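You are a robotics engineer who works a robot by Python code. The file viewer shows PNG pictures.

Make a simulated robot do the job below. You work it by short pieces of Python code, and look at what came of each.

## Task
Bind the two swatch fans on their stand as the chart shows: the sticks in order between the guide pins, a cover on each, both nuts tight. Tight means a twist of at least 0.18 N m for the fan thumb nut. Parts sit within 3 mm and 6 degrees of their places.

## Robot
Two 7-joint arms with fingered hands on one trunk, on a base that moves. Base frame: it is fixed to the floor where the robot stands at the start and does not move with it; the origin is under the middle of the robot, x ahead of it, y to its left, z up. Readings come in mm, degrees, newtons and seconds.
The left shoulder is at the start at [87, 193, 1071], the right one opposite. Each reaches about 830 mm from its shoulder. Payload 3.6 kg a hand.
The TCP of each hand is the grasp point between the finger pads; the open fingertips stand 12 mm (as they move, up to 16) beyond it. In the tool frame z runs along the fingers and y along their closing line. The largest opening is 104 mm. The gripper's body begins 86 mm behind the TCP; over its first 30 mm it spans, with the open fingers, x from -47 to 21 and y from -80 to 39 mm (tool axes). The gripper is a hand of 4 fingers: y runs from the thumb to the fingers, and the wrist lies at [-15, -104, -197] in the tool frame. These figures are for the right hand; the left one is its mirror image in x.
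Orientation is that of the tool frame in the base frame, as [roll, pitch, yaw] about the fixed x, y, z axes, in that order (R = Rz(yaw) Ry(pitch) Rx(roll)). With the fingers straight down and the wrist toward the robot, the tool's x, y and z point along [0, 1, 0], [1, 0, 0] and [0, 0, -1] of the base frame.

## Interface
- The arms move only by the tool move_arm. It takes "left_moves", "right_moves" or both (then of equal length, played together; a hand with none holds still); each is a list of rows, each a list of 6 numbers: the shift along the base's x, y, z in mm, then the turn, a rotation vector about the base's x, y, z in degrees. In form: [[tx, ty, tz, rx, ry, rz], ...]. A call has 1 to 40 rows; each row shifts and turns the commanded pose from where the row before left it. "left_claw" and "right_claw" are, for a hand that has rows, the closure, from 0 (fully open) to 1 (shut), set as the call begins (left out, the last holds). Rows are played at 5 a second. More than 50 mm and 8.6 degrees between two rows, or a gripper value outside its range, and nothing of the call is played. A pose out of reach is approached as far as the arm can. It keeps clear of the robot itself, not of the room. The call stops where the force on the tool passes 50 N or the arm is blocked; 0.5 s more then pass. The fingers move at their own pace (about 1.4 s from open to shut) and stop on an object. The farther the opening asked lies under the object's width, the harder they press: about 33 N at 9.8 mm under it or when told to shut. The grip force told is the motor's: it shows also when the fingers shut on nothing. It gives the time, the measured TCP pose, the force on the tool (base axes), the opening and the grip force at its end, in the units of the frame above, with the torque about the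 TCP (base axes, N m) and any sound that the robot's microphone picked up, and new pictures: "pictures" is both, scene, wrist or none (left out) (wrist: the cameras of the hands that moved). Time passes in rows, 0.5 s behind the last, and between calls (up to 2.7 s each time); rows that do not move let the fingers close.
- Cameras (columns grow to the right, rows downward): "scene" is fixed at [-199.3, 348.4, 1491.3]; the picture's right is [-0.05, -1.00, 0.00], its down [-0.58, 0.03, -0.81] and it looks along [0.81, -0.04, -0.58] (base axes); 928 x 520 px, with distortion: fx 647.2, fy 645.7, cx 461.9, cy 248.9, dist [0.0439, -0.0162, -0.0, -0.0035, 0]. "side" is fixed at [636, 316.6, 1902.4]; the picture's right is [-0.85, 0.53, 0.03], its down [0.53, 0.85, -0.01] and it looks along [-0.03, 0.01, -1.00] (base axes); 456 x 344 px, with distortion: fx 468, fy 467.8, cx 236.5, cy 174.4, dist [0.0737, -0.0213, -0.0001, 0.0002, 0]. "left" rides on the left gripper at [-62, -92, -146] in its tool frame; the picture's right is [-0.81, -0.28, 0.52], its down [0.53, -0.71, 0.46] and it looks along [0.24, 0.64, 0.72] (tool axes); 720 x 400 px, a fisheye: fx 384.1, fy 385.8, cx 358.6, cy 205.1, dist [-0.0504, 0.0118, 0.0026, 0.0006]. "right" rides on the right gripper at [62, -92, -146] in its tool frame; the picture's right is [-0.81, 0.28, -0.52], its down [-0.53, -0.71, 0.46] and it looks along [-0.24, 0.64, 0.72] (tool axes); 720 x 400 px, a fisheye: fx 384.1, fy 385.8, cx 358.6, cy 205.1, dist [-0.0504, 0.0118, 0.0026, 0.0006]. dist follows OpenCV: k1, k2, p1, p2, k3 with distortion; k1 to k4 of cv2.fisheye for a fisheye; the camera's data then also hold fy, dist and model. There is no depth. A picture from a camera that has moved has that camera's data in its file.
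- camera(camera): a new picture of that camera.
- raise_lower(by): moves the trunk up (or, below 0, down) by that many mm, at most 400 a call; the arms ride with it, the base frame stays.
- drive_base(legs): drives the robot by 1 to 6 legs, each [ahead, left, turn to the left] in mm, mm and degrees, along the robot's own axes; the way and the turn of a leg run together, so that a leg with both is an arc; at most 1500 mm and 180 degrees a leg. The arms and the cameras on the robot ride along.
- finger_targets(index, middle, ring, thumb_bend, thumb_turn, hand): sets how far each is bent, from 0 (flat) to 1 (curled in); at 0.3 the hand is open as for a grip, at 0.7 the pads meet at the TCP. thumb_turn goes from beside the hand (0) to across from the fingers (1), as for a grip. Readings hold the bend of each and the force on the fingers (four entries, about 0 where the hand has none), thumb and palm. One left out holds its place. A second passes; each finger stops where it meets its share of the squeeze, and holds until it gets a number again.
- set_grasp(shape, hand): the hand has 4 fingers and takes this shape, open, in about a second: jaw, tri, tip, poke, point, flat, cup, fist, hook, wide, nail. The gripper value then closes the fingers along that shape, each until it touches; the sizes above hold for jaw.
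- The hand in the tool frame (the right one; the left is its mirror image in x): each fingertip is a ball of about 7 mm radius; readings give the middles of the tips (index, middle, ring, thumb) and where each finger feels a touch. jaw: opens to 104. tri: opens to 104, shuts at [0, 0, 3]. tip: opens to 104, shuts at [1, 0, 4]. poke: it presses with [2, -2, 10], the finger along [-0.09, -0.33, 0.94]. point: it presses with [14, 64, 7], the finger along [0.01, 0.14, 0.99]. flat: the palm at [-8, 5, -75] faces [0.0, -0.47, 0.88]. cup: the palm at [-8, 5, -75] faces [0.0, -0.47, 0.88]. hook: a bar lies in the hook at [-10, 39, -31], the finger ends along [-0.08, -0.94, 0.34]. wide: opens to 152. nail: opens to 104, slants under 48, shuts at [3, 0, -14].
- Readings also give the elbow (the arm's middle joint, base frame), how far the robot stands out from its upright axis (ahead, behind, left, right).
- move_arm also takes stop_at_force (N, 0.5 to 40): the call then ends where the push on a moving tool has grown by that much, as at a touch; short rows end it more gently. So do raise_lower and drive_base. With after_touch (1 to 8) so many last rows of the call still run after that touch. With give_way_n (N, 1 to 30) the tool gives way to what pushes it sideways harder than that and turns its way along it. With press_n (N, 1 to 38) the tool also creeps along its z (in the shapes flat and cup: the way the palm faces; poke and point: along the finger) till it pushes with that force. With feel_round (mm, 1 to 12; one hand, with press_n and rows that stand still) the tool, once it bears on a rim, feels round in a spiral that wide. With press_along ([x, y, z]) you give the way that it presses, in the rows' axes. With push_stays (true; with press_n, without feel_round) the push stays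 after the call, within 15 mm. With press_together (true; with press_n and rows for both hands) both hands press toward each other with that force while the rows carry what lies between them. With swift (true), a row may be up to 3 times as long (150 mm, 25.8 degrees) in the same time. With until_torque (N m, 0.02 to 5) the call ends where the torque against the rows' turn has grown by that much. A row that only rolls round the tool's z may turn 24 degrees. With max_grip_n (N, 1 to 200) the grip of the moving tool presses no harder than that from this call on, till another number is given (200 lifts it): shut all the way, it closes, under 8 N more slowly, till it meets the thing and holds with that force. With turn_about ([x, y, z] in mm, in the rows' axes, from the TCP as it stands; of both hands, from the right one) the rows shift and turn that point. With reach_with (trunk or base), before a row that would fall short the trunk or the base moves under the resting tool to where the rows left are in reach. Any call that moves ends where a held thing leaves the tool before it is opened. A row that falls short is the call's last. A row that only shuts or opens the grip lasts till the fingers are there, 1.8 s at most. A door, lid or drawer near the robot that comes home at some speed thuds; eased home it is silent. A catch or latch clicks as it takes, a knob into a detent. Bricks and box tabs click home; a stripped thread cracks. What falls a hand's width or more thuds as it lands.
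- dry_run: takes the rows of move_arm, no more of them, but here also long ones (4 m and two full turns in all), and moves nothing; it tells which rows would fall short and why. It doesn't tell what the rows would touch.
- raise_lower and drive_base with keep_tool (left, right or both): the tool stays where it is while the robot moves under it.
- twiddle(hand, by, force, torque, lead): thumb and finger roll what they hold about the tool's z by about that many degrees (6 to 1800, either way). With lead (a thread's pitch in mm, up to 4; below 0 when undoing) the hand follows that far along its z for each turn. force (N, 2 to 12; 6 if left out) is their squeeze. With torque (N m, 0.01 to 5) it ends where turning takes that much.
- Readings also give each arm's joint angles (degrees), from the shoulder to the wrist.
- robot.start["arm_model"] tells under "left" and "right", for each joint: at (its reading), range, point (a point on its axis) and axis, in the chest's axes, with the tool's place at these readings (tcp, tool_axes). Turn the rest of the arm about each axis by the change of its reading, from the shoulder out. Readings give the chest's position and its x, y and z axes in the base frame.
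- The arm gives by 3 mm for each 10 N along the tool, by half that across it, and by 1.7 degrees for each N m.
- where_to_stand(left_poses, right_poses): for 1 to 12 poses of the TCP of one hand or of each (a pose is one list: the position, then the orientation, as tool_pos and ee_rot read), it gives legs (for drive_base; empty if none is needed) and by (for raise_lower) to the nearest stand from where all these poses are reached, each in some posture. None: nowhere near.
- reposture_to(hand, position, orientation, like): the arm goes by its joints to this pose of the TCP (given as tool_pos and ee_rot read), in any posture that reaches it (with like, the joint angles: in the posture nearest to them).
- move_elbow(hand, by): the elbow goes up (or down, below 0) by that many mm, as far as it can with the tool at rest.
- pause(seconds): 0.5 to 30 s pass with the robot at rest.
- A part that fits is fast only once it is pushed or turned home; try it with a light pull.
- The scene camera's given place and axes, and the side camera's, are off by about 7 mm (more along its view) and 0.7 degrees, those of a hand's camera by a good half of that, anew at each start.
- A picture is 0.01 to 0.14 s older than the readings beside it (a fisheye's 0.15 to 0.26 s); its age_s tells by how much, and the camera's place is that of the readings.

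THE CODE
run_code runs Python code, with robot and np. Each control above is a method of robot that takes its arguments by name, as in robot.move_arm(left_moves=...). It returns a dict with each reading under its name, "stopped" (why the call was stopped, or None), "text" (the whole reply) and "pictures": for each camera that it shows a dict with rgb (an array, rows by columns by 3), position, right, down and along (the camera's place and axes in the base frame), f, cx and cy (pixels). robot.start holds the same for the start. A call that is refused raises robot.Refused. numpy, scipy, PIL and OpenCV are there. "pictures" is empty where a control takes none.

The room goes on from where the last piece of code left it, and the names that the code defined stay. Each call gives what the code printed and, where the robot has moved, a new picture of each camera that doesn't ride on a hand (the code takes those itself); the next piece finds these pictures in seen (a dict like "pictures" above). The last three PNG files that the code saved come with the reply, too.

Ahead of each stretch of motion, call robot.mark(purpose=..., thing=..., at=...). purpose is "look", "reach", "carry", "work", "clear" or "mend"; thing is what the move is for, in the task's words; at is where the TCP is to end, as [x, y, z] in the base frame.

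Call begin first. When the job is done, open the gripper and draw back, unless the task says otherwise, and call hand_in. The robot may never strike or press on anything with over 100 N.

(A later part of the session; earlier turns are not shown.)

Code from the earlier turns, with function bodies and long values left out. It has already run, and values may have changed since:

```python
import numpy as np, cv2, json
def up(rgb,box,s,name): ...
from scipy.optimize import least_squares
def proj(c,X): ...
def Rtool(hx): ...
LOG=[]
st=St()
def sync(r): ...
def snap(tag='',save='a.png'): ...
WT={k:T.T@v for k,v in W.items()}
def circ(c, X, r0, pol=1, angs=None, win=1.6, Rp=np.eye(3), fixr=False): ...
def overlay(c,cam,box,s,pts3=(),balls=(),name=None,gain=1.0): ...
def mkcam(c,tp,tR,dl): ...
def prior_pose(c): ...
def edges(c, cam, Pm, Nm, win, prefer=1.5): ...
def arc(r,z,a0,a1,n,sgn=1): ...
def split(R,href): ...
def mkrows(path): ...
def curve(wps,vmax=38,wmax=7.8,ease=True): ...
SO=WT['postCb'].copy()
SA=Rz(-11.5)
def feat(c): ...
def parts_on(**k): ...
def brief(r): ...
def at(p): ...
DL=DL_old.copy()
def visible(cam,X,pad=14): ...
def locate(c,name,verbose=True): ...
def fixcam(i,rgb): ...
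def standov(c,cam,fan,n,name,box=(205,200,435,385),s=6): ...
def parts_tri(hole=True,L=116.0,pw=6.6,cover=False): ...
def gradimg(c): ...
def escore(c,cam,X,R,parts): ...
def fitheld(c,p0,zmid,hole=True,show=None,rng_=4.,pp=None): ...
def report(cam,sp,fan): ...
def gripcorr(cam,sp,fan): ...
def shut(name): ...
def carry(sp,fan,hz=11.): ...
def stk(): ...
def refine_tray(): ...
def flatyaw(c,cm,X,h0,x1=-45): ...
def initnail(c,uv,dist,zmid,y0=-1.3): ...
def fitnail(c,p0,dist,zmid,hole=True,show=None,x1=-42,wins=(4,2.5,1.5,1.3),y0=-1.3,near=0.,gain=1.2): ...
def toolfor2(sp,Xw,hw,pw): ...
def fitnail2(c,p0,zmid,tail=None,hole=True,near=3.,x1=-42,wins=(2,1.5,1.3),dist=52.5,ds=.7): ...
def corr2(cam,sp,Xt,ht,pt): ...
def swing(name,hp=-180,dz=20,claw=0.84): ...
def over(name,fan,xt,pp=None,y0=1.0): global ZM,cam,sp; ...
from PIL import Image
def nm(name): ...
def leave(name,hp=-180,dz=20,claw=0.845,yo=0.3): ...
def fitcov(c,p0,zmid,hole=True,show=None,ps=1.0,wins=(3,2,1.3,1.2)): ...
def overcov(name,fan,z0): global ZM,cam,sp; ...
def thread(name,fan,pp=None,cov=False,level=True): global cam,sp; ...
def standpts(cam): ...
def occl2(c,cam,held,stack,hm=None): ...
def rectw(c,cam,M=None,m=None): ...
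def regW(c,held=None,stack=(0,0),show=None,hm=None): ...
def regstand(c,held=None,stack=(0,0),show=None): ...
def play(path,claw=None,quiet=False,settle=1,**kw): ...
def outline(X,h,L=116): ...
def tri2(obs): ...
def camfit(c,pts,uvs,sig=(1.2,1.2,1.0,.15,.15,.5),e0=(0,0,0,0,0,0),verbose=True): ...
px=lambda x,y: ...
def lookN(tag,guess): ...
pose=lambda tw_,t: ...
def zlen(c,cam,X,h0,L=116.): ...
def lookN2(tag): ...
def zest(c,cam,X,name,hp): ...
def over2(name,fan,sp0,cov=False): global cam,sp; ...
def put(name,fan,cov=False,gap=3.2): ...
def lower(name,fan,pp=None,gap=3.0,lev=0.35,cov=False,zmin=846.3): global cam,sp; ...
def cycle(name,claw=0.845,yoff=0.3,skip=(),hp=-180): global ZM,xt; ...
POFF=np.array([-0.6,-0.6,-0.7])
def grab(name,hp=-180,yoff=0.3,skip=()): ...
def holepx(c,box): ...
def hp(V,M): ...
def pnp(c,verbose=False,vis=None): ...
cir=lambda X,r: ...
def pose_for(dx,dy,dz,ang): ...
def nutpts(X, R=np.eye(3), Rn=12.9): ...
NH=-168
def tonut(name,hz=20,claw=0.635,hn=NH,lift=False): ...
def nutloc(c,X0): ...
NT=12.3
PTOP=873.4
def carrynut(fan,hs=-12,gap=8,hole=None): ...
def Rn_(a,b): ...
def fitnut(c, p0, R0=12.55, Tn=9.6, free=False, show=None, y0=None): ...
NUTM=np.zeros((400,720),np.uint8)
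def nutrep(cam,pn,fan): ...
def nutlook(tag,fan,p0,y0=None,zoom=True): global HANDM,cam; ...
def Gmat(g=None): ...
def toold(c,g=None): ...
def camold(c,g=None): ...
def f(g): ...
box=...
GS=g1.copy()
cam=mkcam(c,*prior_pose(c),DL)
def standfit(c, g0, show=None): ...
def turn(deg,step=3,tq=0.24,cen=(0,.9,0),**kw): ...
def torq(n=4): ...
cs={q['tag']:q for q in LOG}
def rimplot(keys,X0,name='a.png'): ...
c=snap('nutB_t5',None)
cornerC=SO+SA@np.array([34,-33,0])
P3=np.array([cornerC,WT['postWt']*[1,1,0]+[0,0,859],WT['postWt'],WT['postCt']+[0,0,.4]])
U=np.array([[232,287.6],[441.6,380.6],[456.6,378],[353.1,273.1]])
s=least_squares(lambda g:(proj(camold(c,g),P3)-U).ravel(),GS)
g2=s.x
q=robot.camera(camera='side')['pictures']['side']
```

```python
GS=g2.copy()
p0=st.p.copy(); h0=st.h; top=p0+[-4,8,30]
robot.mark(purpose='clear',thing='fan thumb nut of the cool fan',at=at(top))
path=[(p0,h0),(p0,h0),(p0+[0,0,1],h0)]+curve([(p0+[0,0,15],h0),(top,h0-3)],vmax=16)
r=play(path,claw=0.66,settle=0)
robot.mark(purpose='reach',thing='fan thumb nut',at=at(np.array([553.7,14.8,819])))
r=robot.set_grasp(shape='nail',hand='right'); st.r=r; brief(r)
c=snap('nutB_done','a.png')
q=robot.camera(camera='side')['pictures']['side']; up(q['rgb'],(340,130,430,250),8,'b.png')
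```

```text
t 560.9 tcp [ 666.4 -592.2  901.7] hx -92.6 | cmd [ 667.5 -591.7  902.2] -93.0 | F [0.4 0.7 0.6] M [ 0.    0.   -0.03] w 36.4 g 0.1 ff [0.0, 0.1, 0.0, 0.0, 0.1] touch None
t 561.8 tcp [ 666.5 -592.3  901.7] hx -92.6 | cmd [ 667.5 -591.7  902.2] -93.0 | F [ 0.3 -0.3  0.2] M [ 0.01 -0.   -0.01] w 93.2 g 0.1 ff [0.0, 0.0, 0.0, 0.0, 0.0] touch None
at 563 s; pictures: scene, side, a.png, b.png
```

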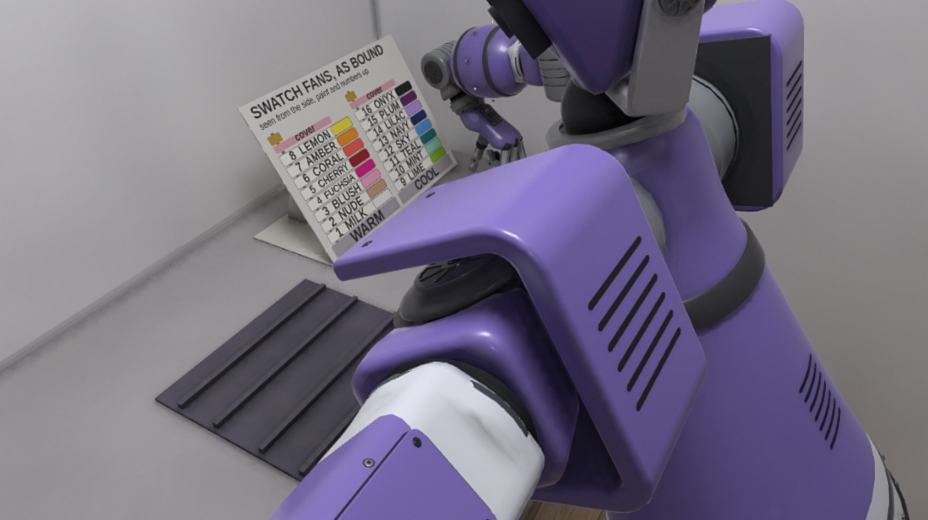

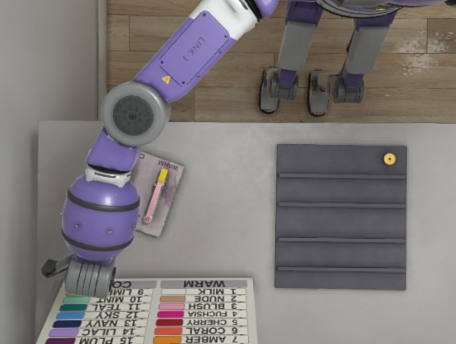

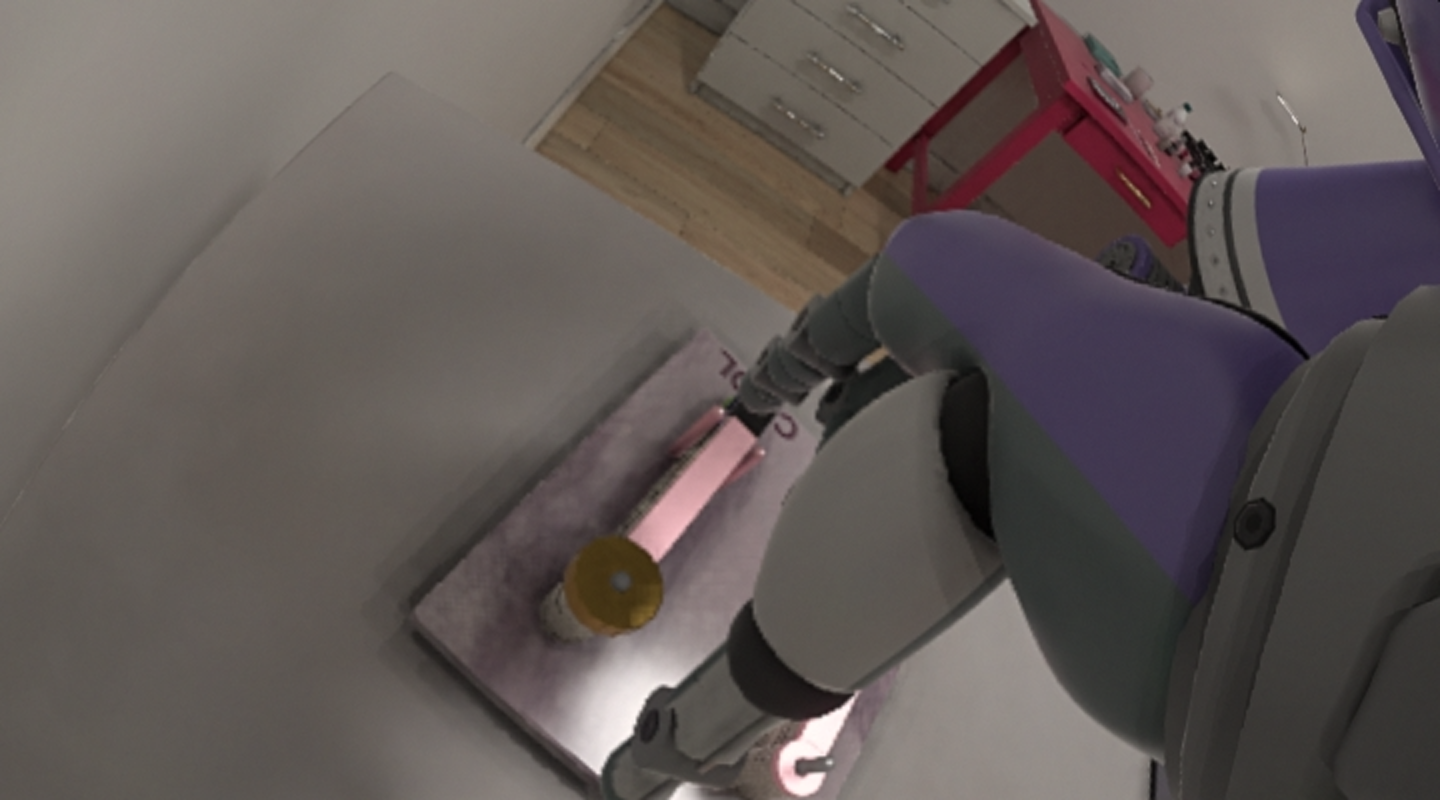

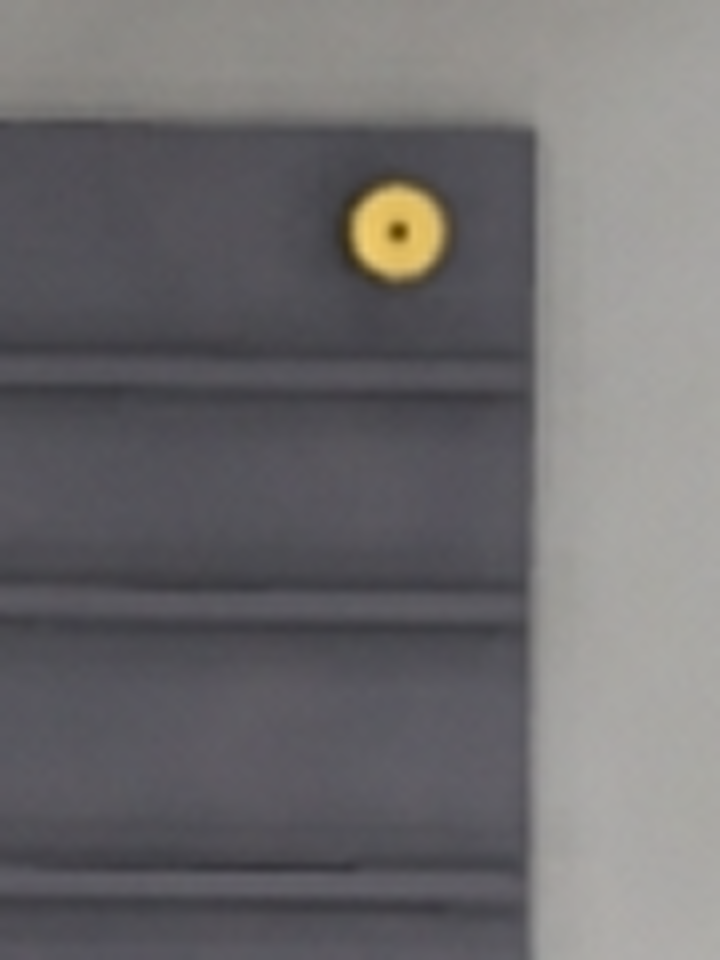

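```python
def tonut(name,hz=20,claw=0.635,hn=NH):
    tp=WT[name]*[1,1,0]+[0,0,819.5]-Rtool(hn)@np.array([2.0,-.3,0]); pg=tp-POFF+[0,0,hz]
    robot.mark(purpose='reach',thing='fan thumb nut',at=at(tp))
    p0=st.p.copy(); h0,t0=split(st.R,st.h); mid=np.array([(p0[0]+pg[0])/2-5,(p0[1]+pg[1])/2,912])
    path=curve([(p0+[-8,45,6],h0-7),(mid,(h0+hn)/2-4),(pg+[3,-26,26],hn+4),(pg+[0,0,2],hn)],vmax=42)+[(pg,hn,np.zeros(3))]
    rows,_,_=mkrows(path); o=robot.dry_run(right_moves=rows)['text']; assert o.startswith('every row'),o
    print(len(rows),'rows')
    return play(path,claw=claw,max_grip_n=6)
r=tonut('nutA',hn=-172); print(r['right_fingertips'])
c=snap('nutA_pre',None); cam,X=nutloc(c,WT['nutA'])
overlay(c,cam,(250,170,450,370),5,pts3=nutpts(X,np.diag([1,-1,-1.])),name='a.png',gain=1.2); print(WT['nutA'])
```

```text
18 rows
t 566.7 tcp [554.2  17.4 840.2] hx -171.9 | cmd [556.2  16.  840.2] -172.0 | F [-1.  -0.1  0.8] M [-0.02 -0.01 -0.03] w 37.9 g 0.0 ff [0.0, 0.0, 0.0, 0.1, 0.0] touch None
[[2.4, 25.6, -14.2], [-9.7, -3.9, -47.3], [-24.5, -6.7, -55.7], [0.9, -26.7, -15.1]]
hole [554.1   14.66 836.54] r 2.38 e 0.28 s 7.9 in tool [ 0.56 -2.51  3.45] tool [554.31  17.23 839.98]
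[553.67  14.84 836.54]
at 567 s; pictures: scene, side, a.png
```

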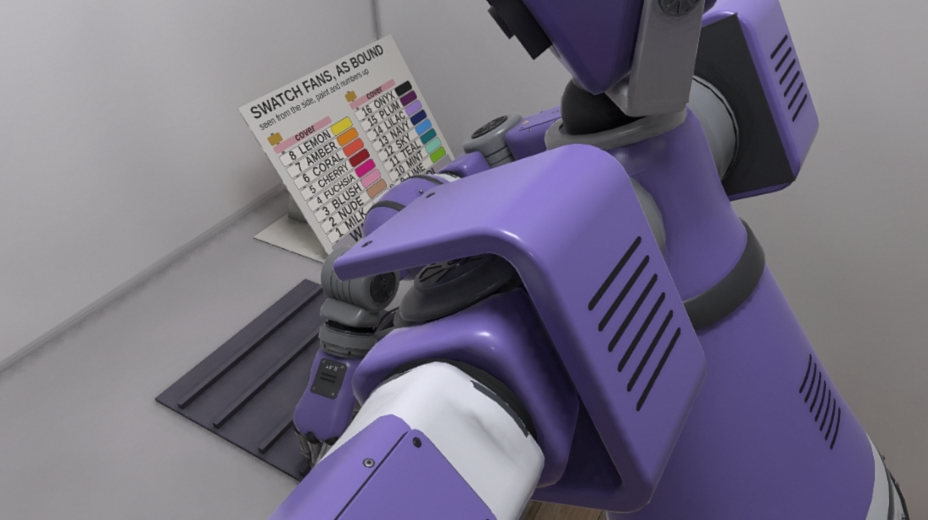

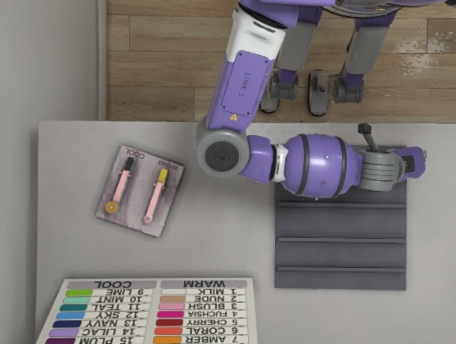

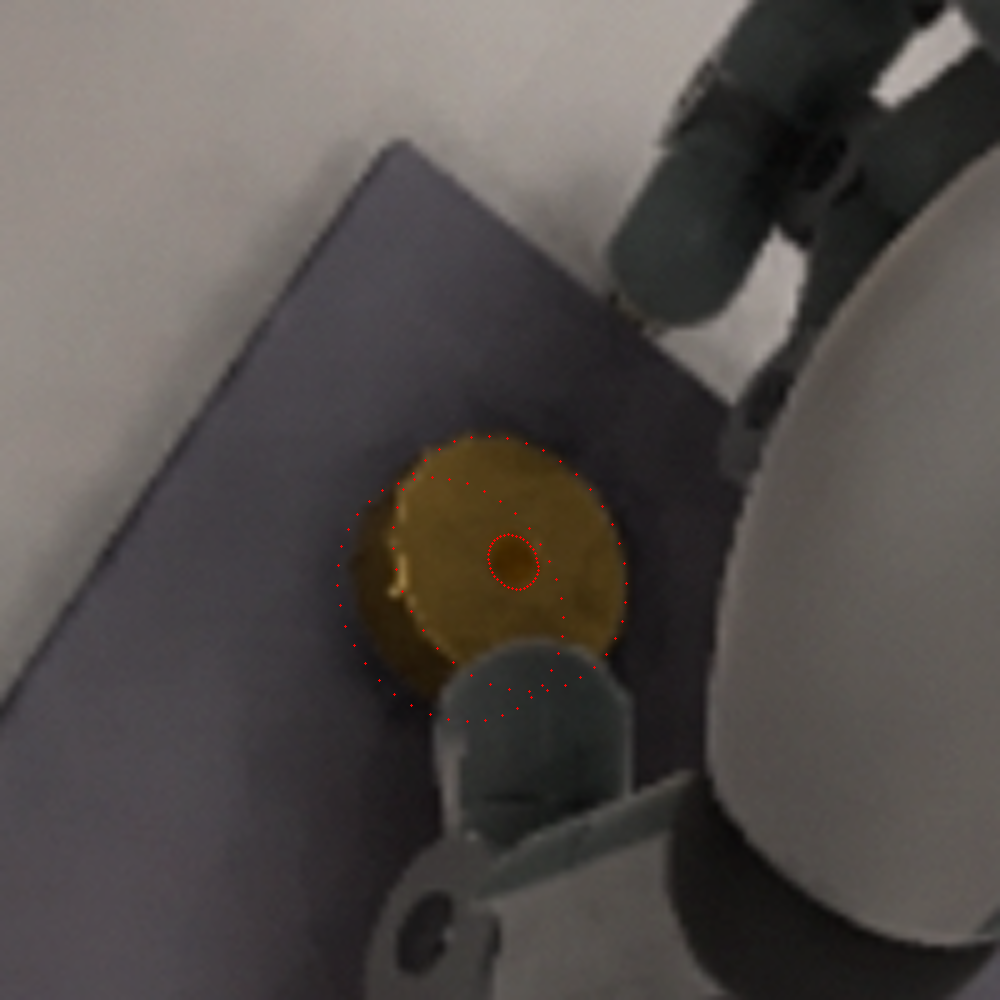

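```python
c=snap('nutA_pre2',None); cam,X=nutloc(c,WT['nutA'])
tgt=np.array([X[0],X[1],0])-(cam['tR']@np.array([2.3,-.5,0]))*[1,1,0]+[0,0,819.4]
d=tgt-cam['tp']; print('move',d)
assert np.linalg.norm(d[:2])<4
p=st.p+d
r=play([(p+[0,0,z],st.h) for z in (15,10,5,1.5,0,0)],stop_at_force=3)
c=snap('nutA_down',None); cam,X2=nutloc(c,X); xt=cam['tR'].T@(X2-cam['tp'])
overlay(c,cam,(270,170,470,370),5,pts3=nutpts(X2,np.diag([1,-1,-1.])),name='b.png',gain=1.2)
assert abs(xt[0]-2.2)<1.5 and abs(xt[1]+.5)<2 and xt[2]<-16.2
r=play([(st.p,st.h)]*4,claw=1.0,max_grip_n=6); print(r['right_fingertips'])
assert r['right_width']>16 and min(r['right_finger forces'][0],r['right_finger forces'][4])>4
c=snap('nutA_shut',None); cam,X2=nutloc(c,X2)
overlay(c,cam,(270,170,470,370),5,pts3=nutpts(X2,np.diag([1,-1,-1.])),name='a.png',gain=1.2);
```

```text
hole [554.06  14.69 836.54] r 2.30 e 0.27 s 7.5 in tool [ 0.6  -2.48  3.45] tool [554.31  17.23 839.98]
move [  1.96  -1.73 -20.58]
t 568.1 tcp [556.5  14.4 820.1] hx -171.9 | cmd [558.2  14.3 819.6] -172.0 | F [ 0.5 -0.2  1.8] M [ 0.02 -0.03  0.01] w 37.9 g 0.1 ff [1.6, 0.0, 0.0, 0.0, 0.0] touch [[4.9, 23.4, -6.0], None, None, None]
hole [553.54  15.08 836.54] r 2.29 e 0.43 s 6.1 in tool [  2.7    1.   -16.51] tool [556.36  14.45 820.03]
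t 570.0 tcp [556.4  14.2 819.9] hx -171.9 | cmd [558.2  14.3 819.6] -172.0 | F [0.5 0.2 1.4] M [ 0.02 -0.03 -0.03] w 19.4 g 5.4 ff [7.4, 0.1, 0.0, 0.1, 5.9] touch [[3.1, 11.9, -11.3], None, None, [3.2, -12.9, -15.4]]
[[2.2, 16.8, -14.2], [-8.7, -4.9, -55.1], [-24.7, -6.1, -62.4], [3.9, -18.5, -14.9]]
hole [554.25  14.53 836.54] r 2.48 e 0.27 s 15.6 in tool [  1.98   0.62 -16.65] tool [556.3   14.18 819.88]
at 570 s; pictures: scene, side, b.png, a.png
```

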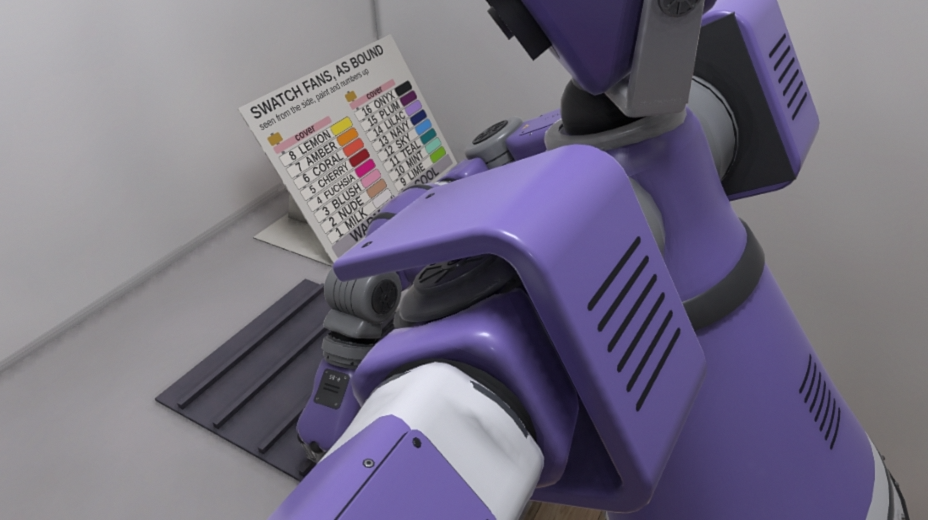

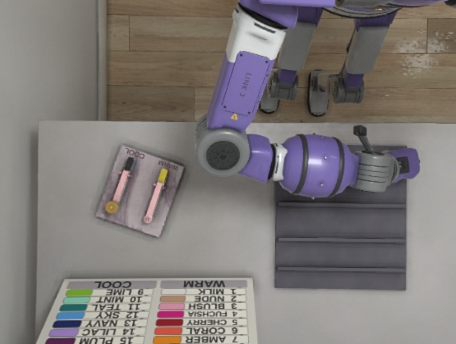

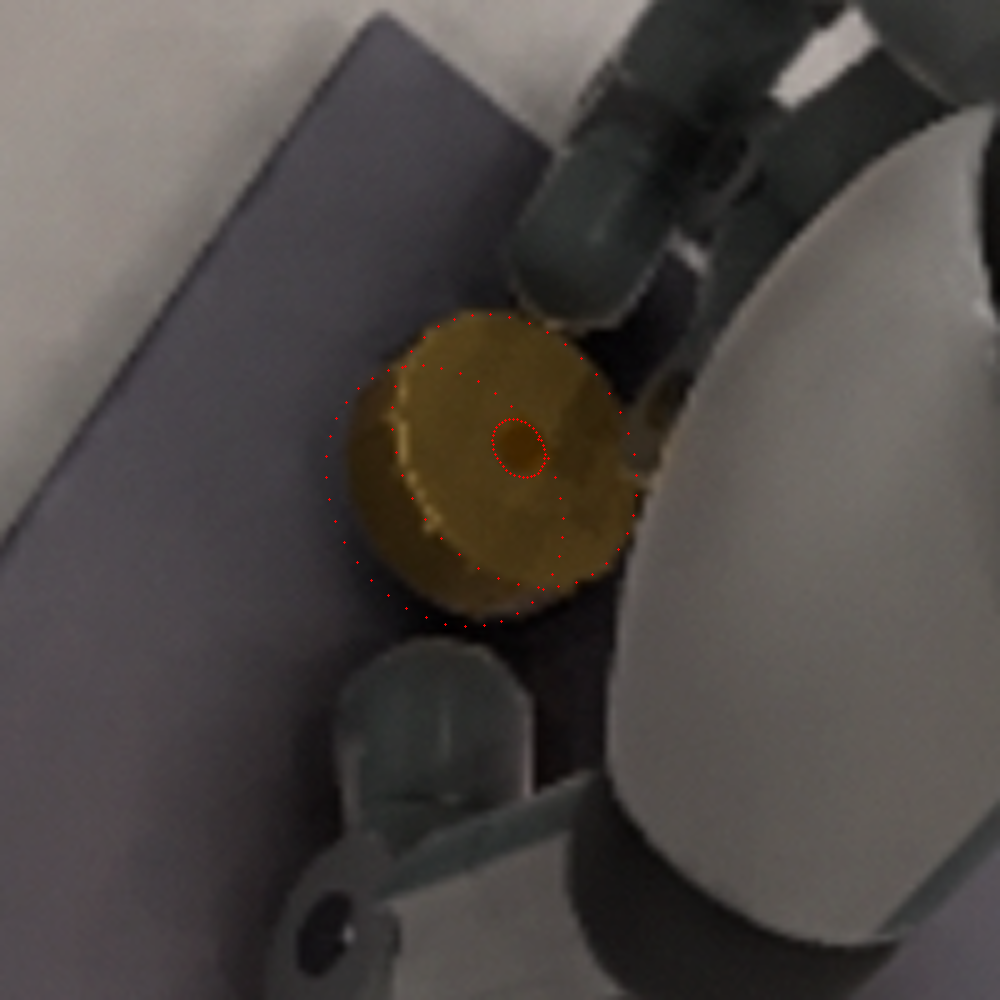

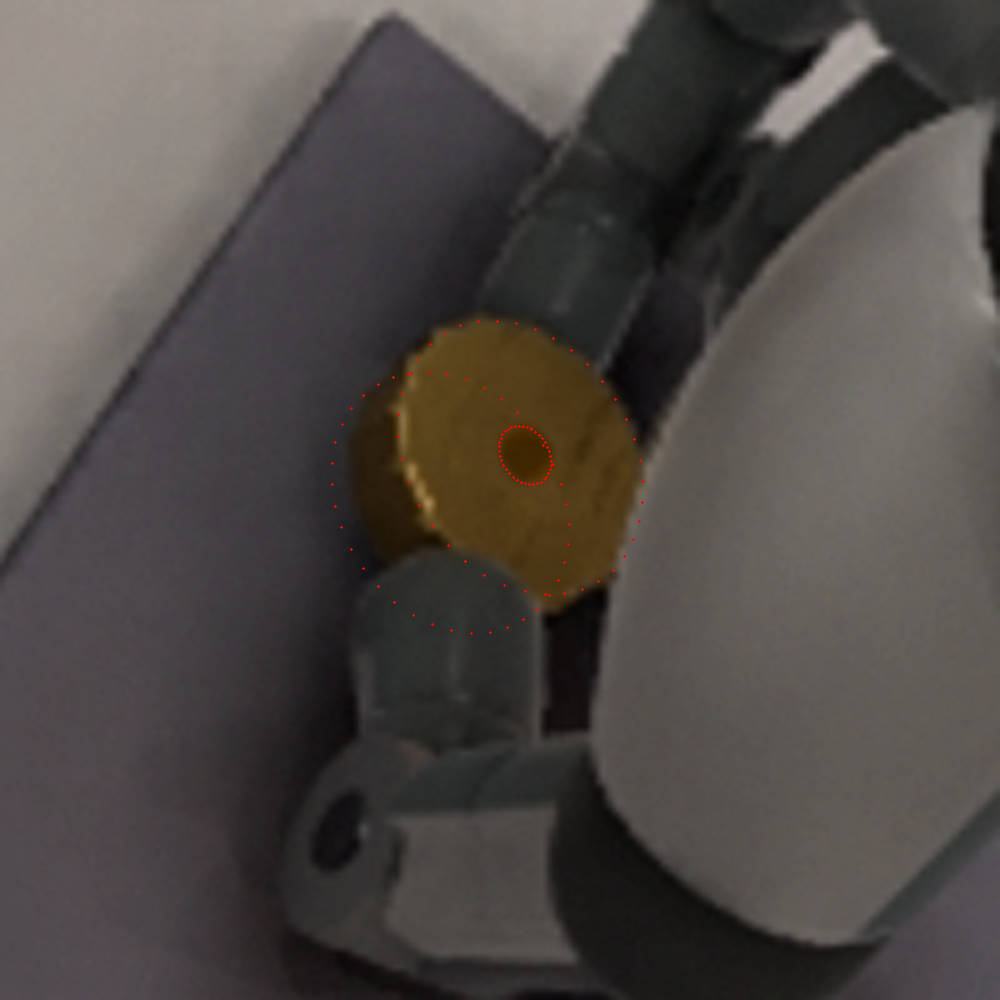

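```python
Q,t_=Gmat(); pW=Q@WT['postWt']+t_; hs=-19; print(pW)
Xt=pW*[1,1,0]+[0,0,PTOP+9+NT]; p=Xt-Rtool(hs)@np.array([2.5,-.3,-17.4])+[.7,0,.4]
robot.mark(purpose='carry',thing='fan thumb nut',at=at(p-[0,0,21]))
p0=st.p.copy(); h0=st.h
mid=np.array([(p0[0]+p[0])/2-15,(p0[1]+p[1])/2,912])
lift=[(p0+[0,0,z],h0,np.zeros(3)) for z in (4,12)]
sv=st.p.copy(); st.p=p0+[0,0,12]
path=lift+curve([(p0+[0,-2,28],h0),(p0+[2,-26,54],h0+7),(mid,(h0+hs)/2),(p+[-5,26,18],hs-8),(p+[0,0,2],hs)],vmax=34,wmax=7.2)+[(p,hs,np.zeros(3))]
st.p=sv
rows,_,_=mkrows(path); o=robot.dry_run(right_moves=rows)['text']; assert o.startswith('every row'),o
print(len(rows)); r=play(path); print(r['right_fingertips'])
c=snap('nutA_over','b.png'); ct=mkcam(c,np.zeros(3),np.eye(3),DL)
pn,rms=fitnut(c,np.r_[2.4,-.3,-17.4,0,0],y0=-.5); print(pn,rms)
cm=camold(c)
overlay(c,cm,(200,150,450,400),5,pts3=[box,cir(WT['postWt']-[0,0,11.9],9.05),cir(WT['postWt']-[0,0,11.9],2.5),cir(WT['postWb'],9.05),cir(WT['postCt'],12.9),cir(WT['postCt'],2.5)],name='a.png',gain=1.4);
```

```text
[ 694.14 -526.36  870.88]
26
t 575.8 tcp [ 691.6 -525.4  876.3] hx -19.0 | cmd [ 692.4 -525.8  877.7] -19.0 | F [ 0.5  0.3 -1. ] M [-0.01 -0.03 -0.02] w 19.3 g 6.2 ff [5.9, 0.1, 0.0, 0.0, 6.0] touch [[2.2, 12.4, -13.9], None, None, [3.9, -13.3, -14.5]]
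[[2.2, 16.8, -14.2], [-8.5, -1.6, -59.3], [-24.7, -4.0, -66.4], [3.0, -17.7, -15.1]]
[  2.56  -0.35 -17.8    1.12   1.8   12.9    8.26] 0.3705753035223457
at 576 s; pictures: scene, side, b.png, a.png
```

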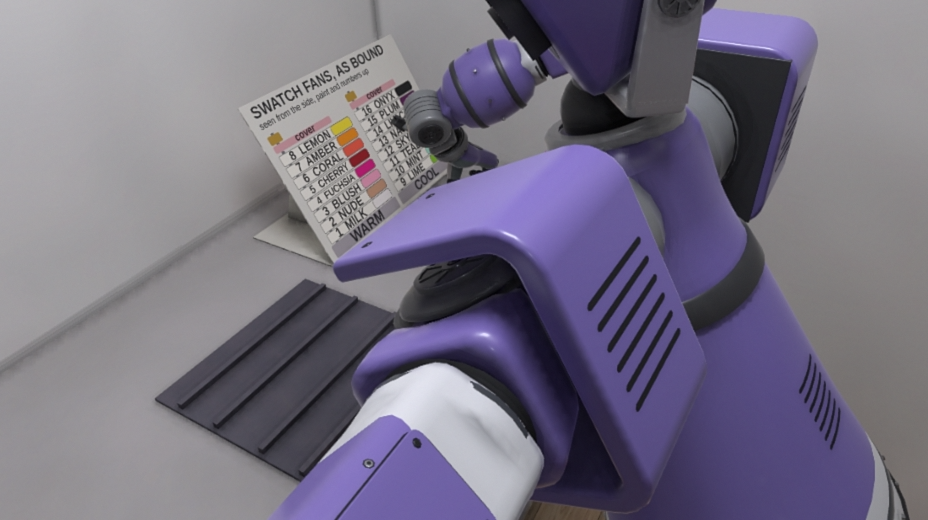

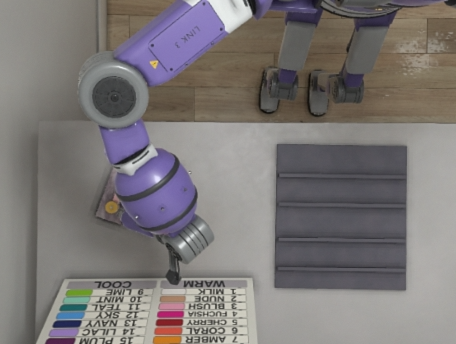

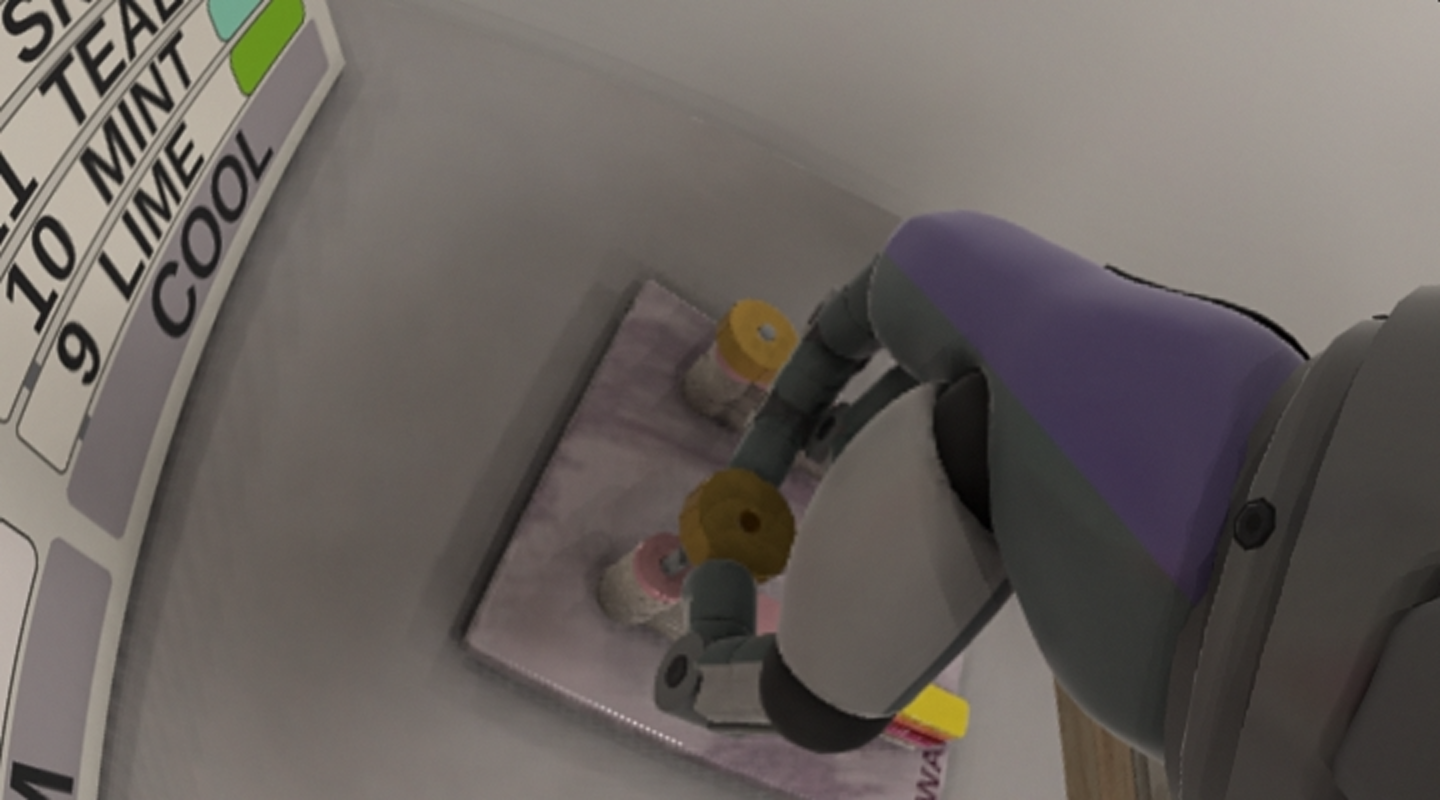

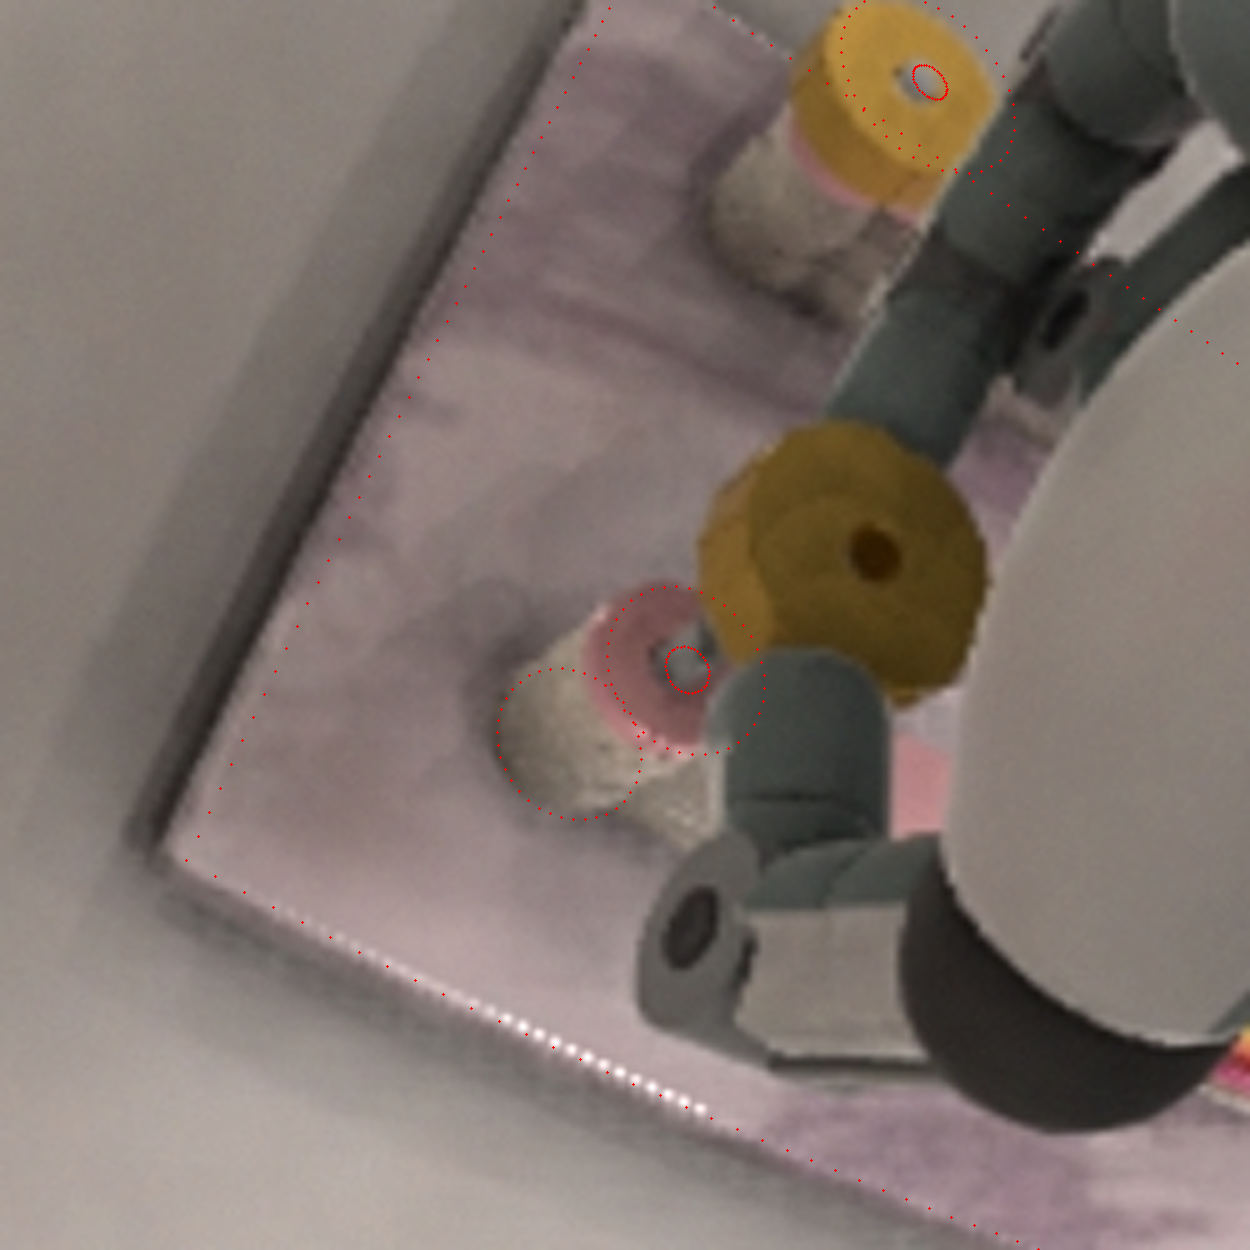

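```python
c=snap('nutA_over2',None); pn,rms=fitnut(c,pn,y0=-.5); print(pn,rms)
def regWn(c):
    o=toold(c); cm=mkcam(o,*prior_pose(o),DL); m=NUTM.copy(); u=proj(cm,WT['postCt']-[0,0,4]); cv2.circle(m,(int(u[0]),int(u[1])),26,1,-1)
    return regW(o,None,(9,9),hm=m)
GS=GS+np.array([.9,-.4,0])
cam,e,ncc=regWn(c); print(e,ncc); Xb,Rw=nutrep(cam,pn,'W')
cs={q['tag']:q for q in LOG}
a=overlay(c,cam,(290,240,380,330),9,pts3=[cir(WT['postWt']-[0,0,11.9],9.05),cir(WT['postWt']-[0,0,11.9],2.5),cir(WT['postWb'],9.05)],gain=1.5)
q=cs['nutB_over2']; b=overlay(q,q['cam'],(290,240,380,330),9,pts3=[cir(WT['postCt']-[0,0,11.9],9.05),cir(WT['postCt']-[0,0,11.9],2.5),cir(WT['postCb'],9.05)],gain=1.5)
Image.fromarray(np.hstack([a,b])).save('a.png'); print(cam['tp'],q['cam']['tp'])
```

```text
[  2.56  -0.26 -17.69   0.6    2.04  12.9    8.25] 0.3622591504867434
[ 0.25  0.15  1.15 -0.55] 0.8835819822793579
hole bottom - post (stand axes) [-0.37  1.07] bottom z 882.9 top z 895.2 lean [-2.42 -0.78]
[ 697.77 -514.79  877.46] [ 681.55 -594.86  877.01]
at 576 s; pictures: a.png
```

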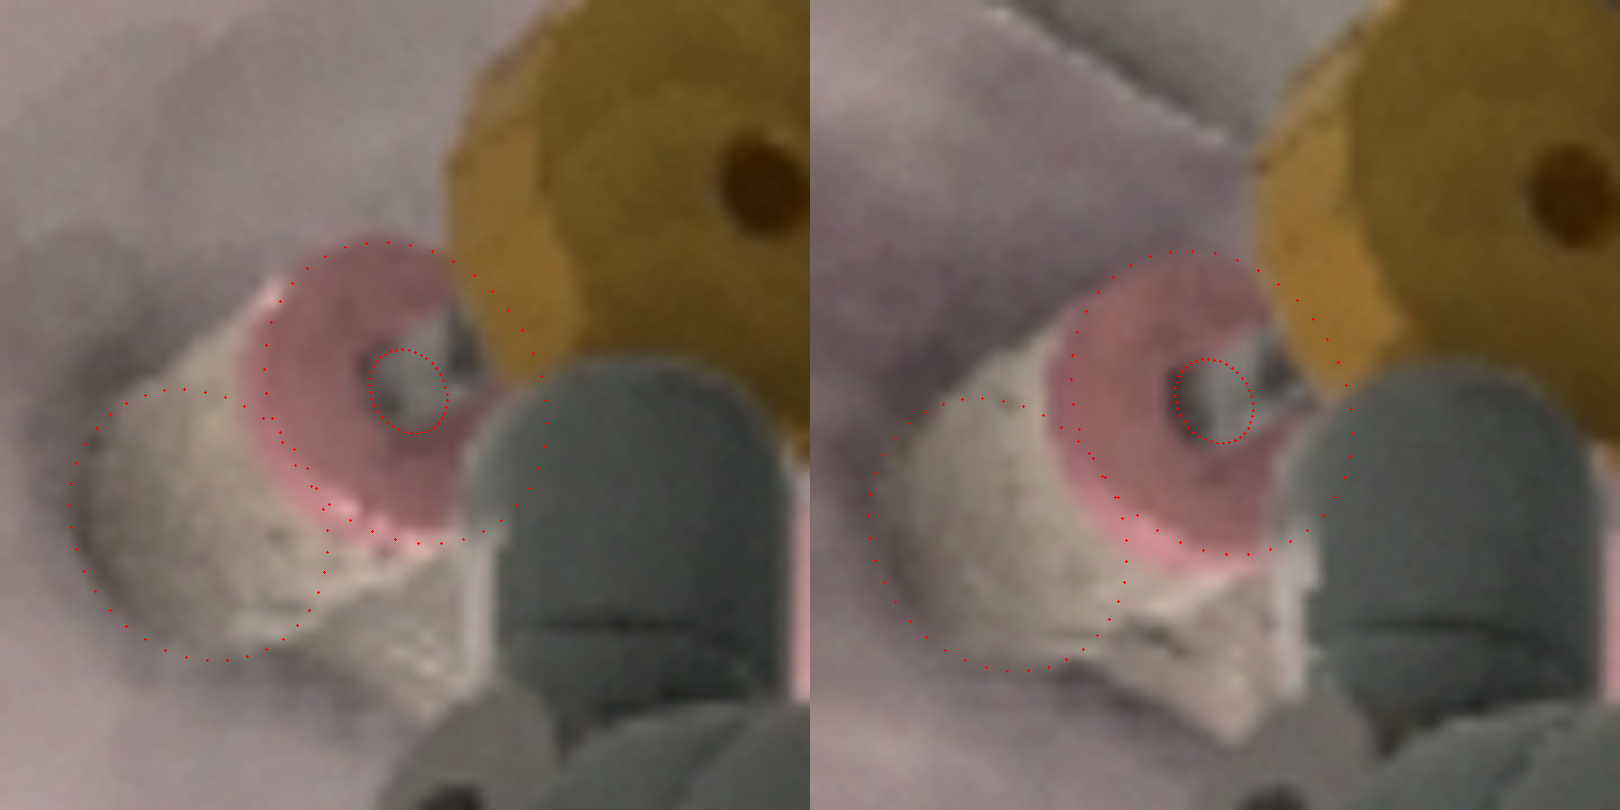

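```python
Q,t_=Gmat(); p=st.p+Q@SA@np.array([.75,-1.1,0]); print(st.p,p)
zs=[3,7,9.5,11.5,14,17,19,20.3,21.3,22.3,22.3]
r=play([(p-[0,0,z],st.h) for z in zs],stop_at_force=2); print(r['right_fingertips'])
r=robot.pause(seconds=0.5); st.r=r; brief(r)
def nutlookW(tag,p0):
    global cam
    c=snap(tag,None); pn,rms=fitnut(c,p0,y0=-.5); print('nut in tool',pn[:5],round(rms,2))
    cam,e,ncc=regWn(c); print('reg',e,round(ncc,2)); nutrep(cam,pn,'W')
    overlay(c,cam,(280,205,430,335),8,pts3=[cir(WT['postWt']-[0,0,11.9],9.05),cir(WT['postWb'],9.05),cir(WT['postWt']+[0,0,2.5],.5)],name='a.png',gain=1.5)
    return c,pn
c,pn2=nutlookW('nutA_on',pn)
```

```text
[ 692.37 -525.83  877.7 ] [ 692.74 -527.11  877.7 ]
t 578.4 tcp [ 691.2 -526.3  856.9] hx -19.2 | cmd [ 692.7 -527.1  858.3] -19.0 | F [ 2.  -0.7  0.6] M [-0.02  0.03  0.03] w 19.3 g 6.1 ff [6.2, 0.0, 0.0, 0.1, 6.4] touch [[1.9, 11.4, -13.8], None, None, [3.8, -13.2, -14.7]]
   ["stopped in row 10 (right hand): the force on the tool changed by as much as was asked; the commanded pose now lies on the row's line, as far along as the tool got"]
[[2.8, 16.2, -14.4], [-8.5, -1.6, -59.3], [-24.7, -4.0, -66.4], [3.0, -17.7, -15.1]]
t 578.9 tcp [ 691.  -526.5  857.4] hx -19.1 | cmd [ 692.7 -527.1  858.3] -19.0 | F [ 2.4  1.2 -1.1] M [-0.03  0.04  0.02] w 19.6 g 6.3 ff [5.6, 0.0, 0.1, 0.1, 6.9] touch [[2.7, 11.8, -14.1], None, None, [4.6, -12.7, -15.0]]
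nut in tool [  3.29  -0.43 -17.04   0.92  -0.24] 0.3
reg [ 0.8   0.12 -0.43 -0.55] 0.87
hole bottom - post (stand axes) [0.36 0.3 ] bottom z 861.4 top z 873.7 lean [-0.05 -1.04]
at 579 s; pictures: scene, side, a.png
```

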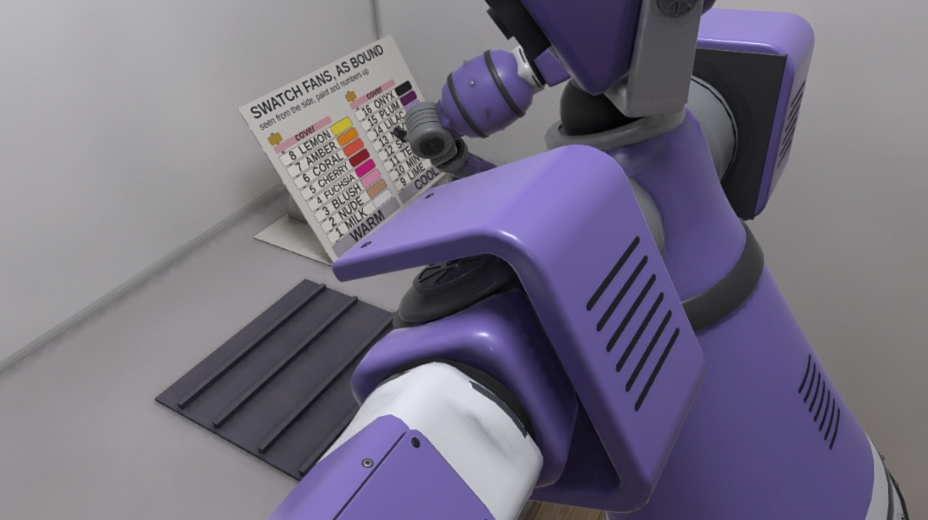

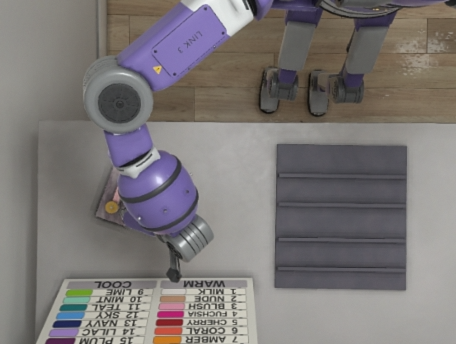

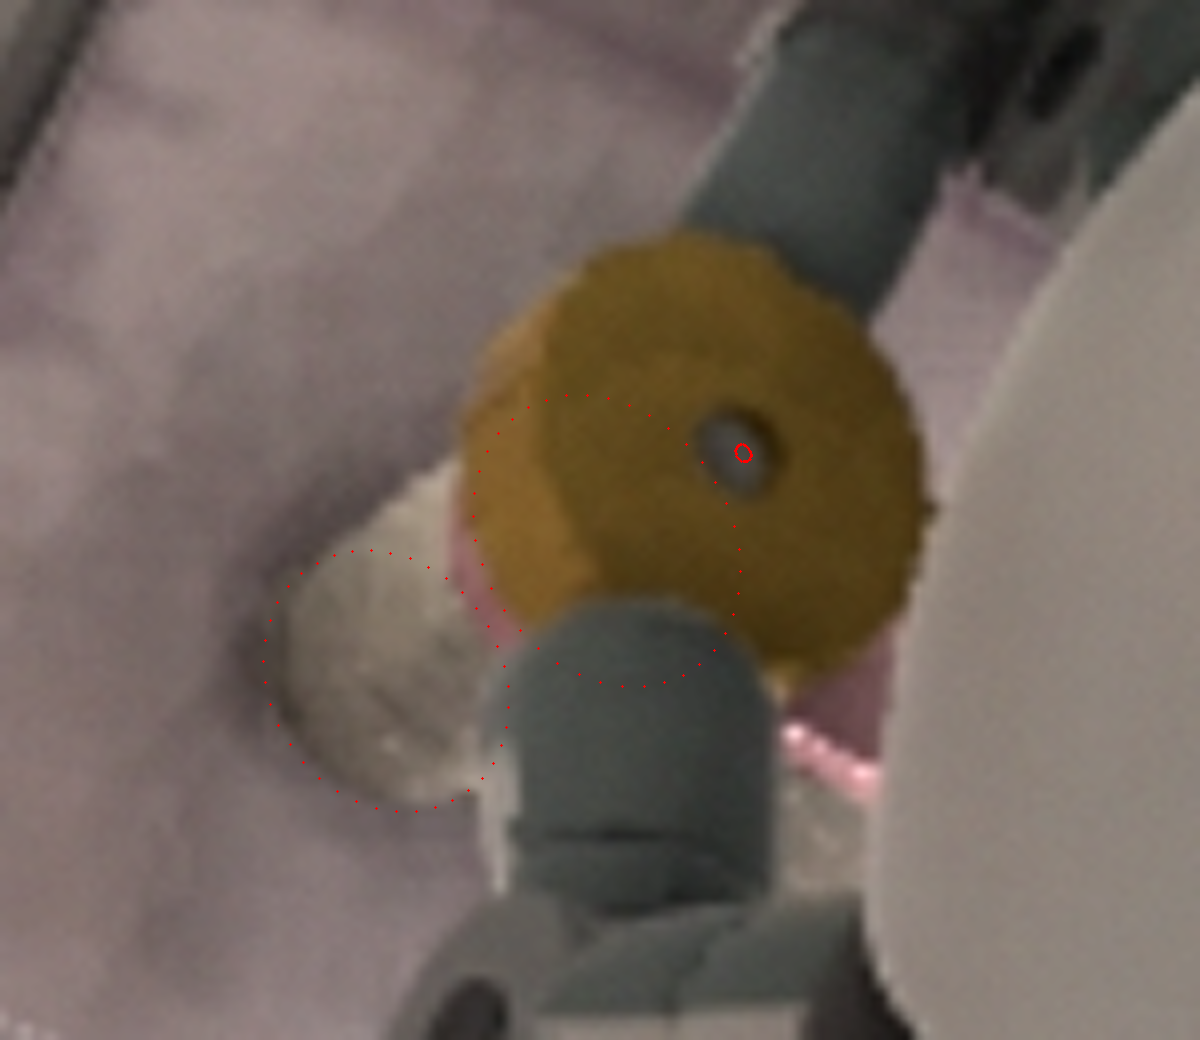

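```python
robot.mark(purpose='work',thing='fan thumb nut of the warm fan',at=at(st.p-[0,0,3]))
p=st.p+[.7,.1,-1.0]
r=play([(p,st.h)],settle=0)
r=robot.twiddle(hand='right',by=900,force=6,lead=1.0); st.r=r; sync(r); brief(r); print(r['right_fingertips'])
c,pn3=nutlookW('nutA_tw1',pn2)
```

```text
t 579.3 tcp [ 691.2 -526.5  856.7] hx -19.1 | cmd [ 693.4 -527.   857.3] -19.0 | F [ 1.8 -0.3  0.4] M [0.03 0.02 0.  ] w 19.3 g 6.3 ff [6.1, 0.0, 0.0, 0.0, 6.9] touch [[1.6, 11.5, -13.6], None, None, [3.9, -12.9, -15.3]]
t 630.8 tcp [ 691.8 -527.   852.7] hx -19.1 | cmd [ 691.8 -527.   852.7] -19.1 | F [ 0.1 -1.  -0.8] M [ 0.    0.01 -0.03] w 26.9 g 0.0 ff [0.1, 0.1, 0.1, 0.0, 0.0] touch None
   ['fingers rolled: 898.0', 'strokes: 26']
[[7.9, 21.4, -13.9], [-9.4, -2.2, -52.1], [-24.9, -6.5, -59.8], [-1.9, -21.0, -15.5]]
nut in tool [  3.62  -0.33 -18.22   0.74   0.9 ] 0.47
reg [ 0.65  0.52  0.61 -0.61] 0.86
hole bottom - post (stand axes) [0.97 0.13] bottom z 859.1 top z 871.4 lean [-1.16 -0.92]
at 631 s; pictures: scene, side, a.png
```

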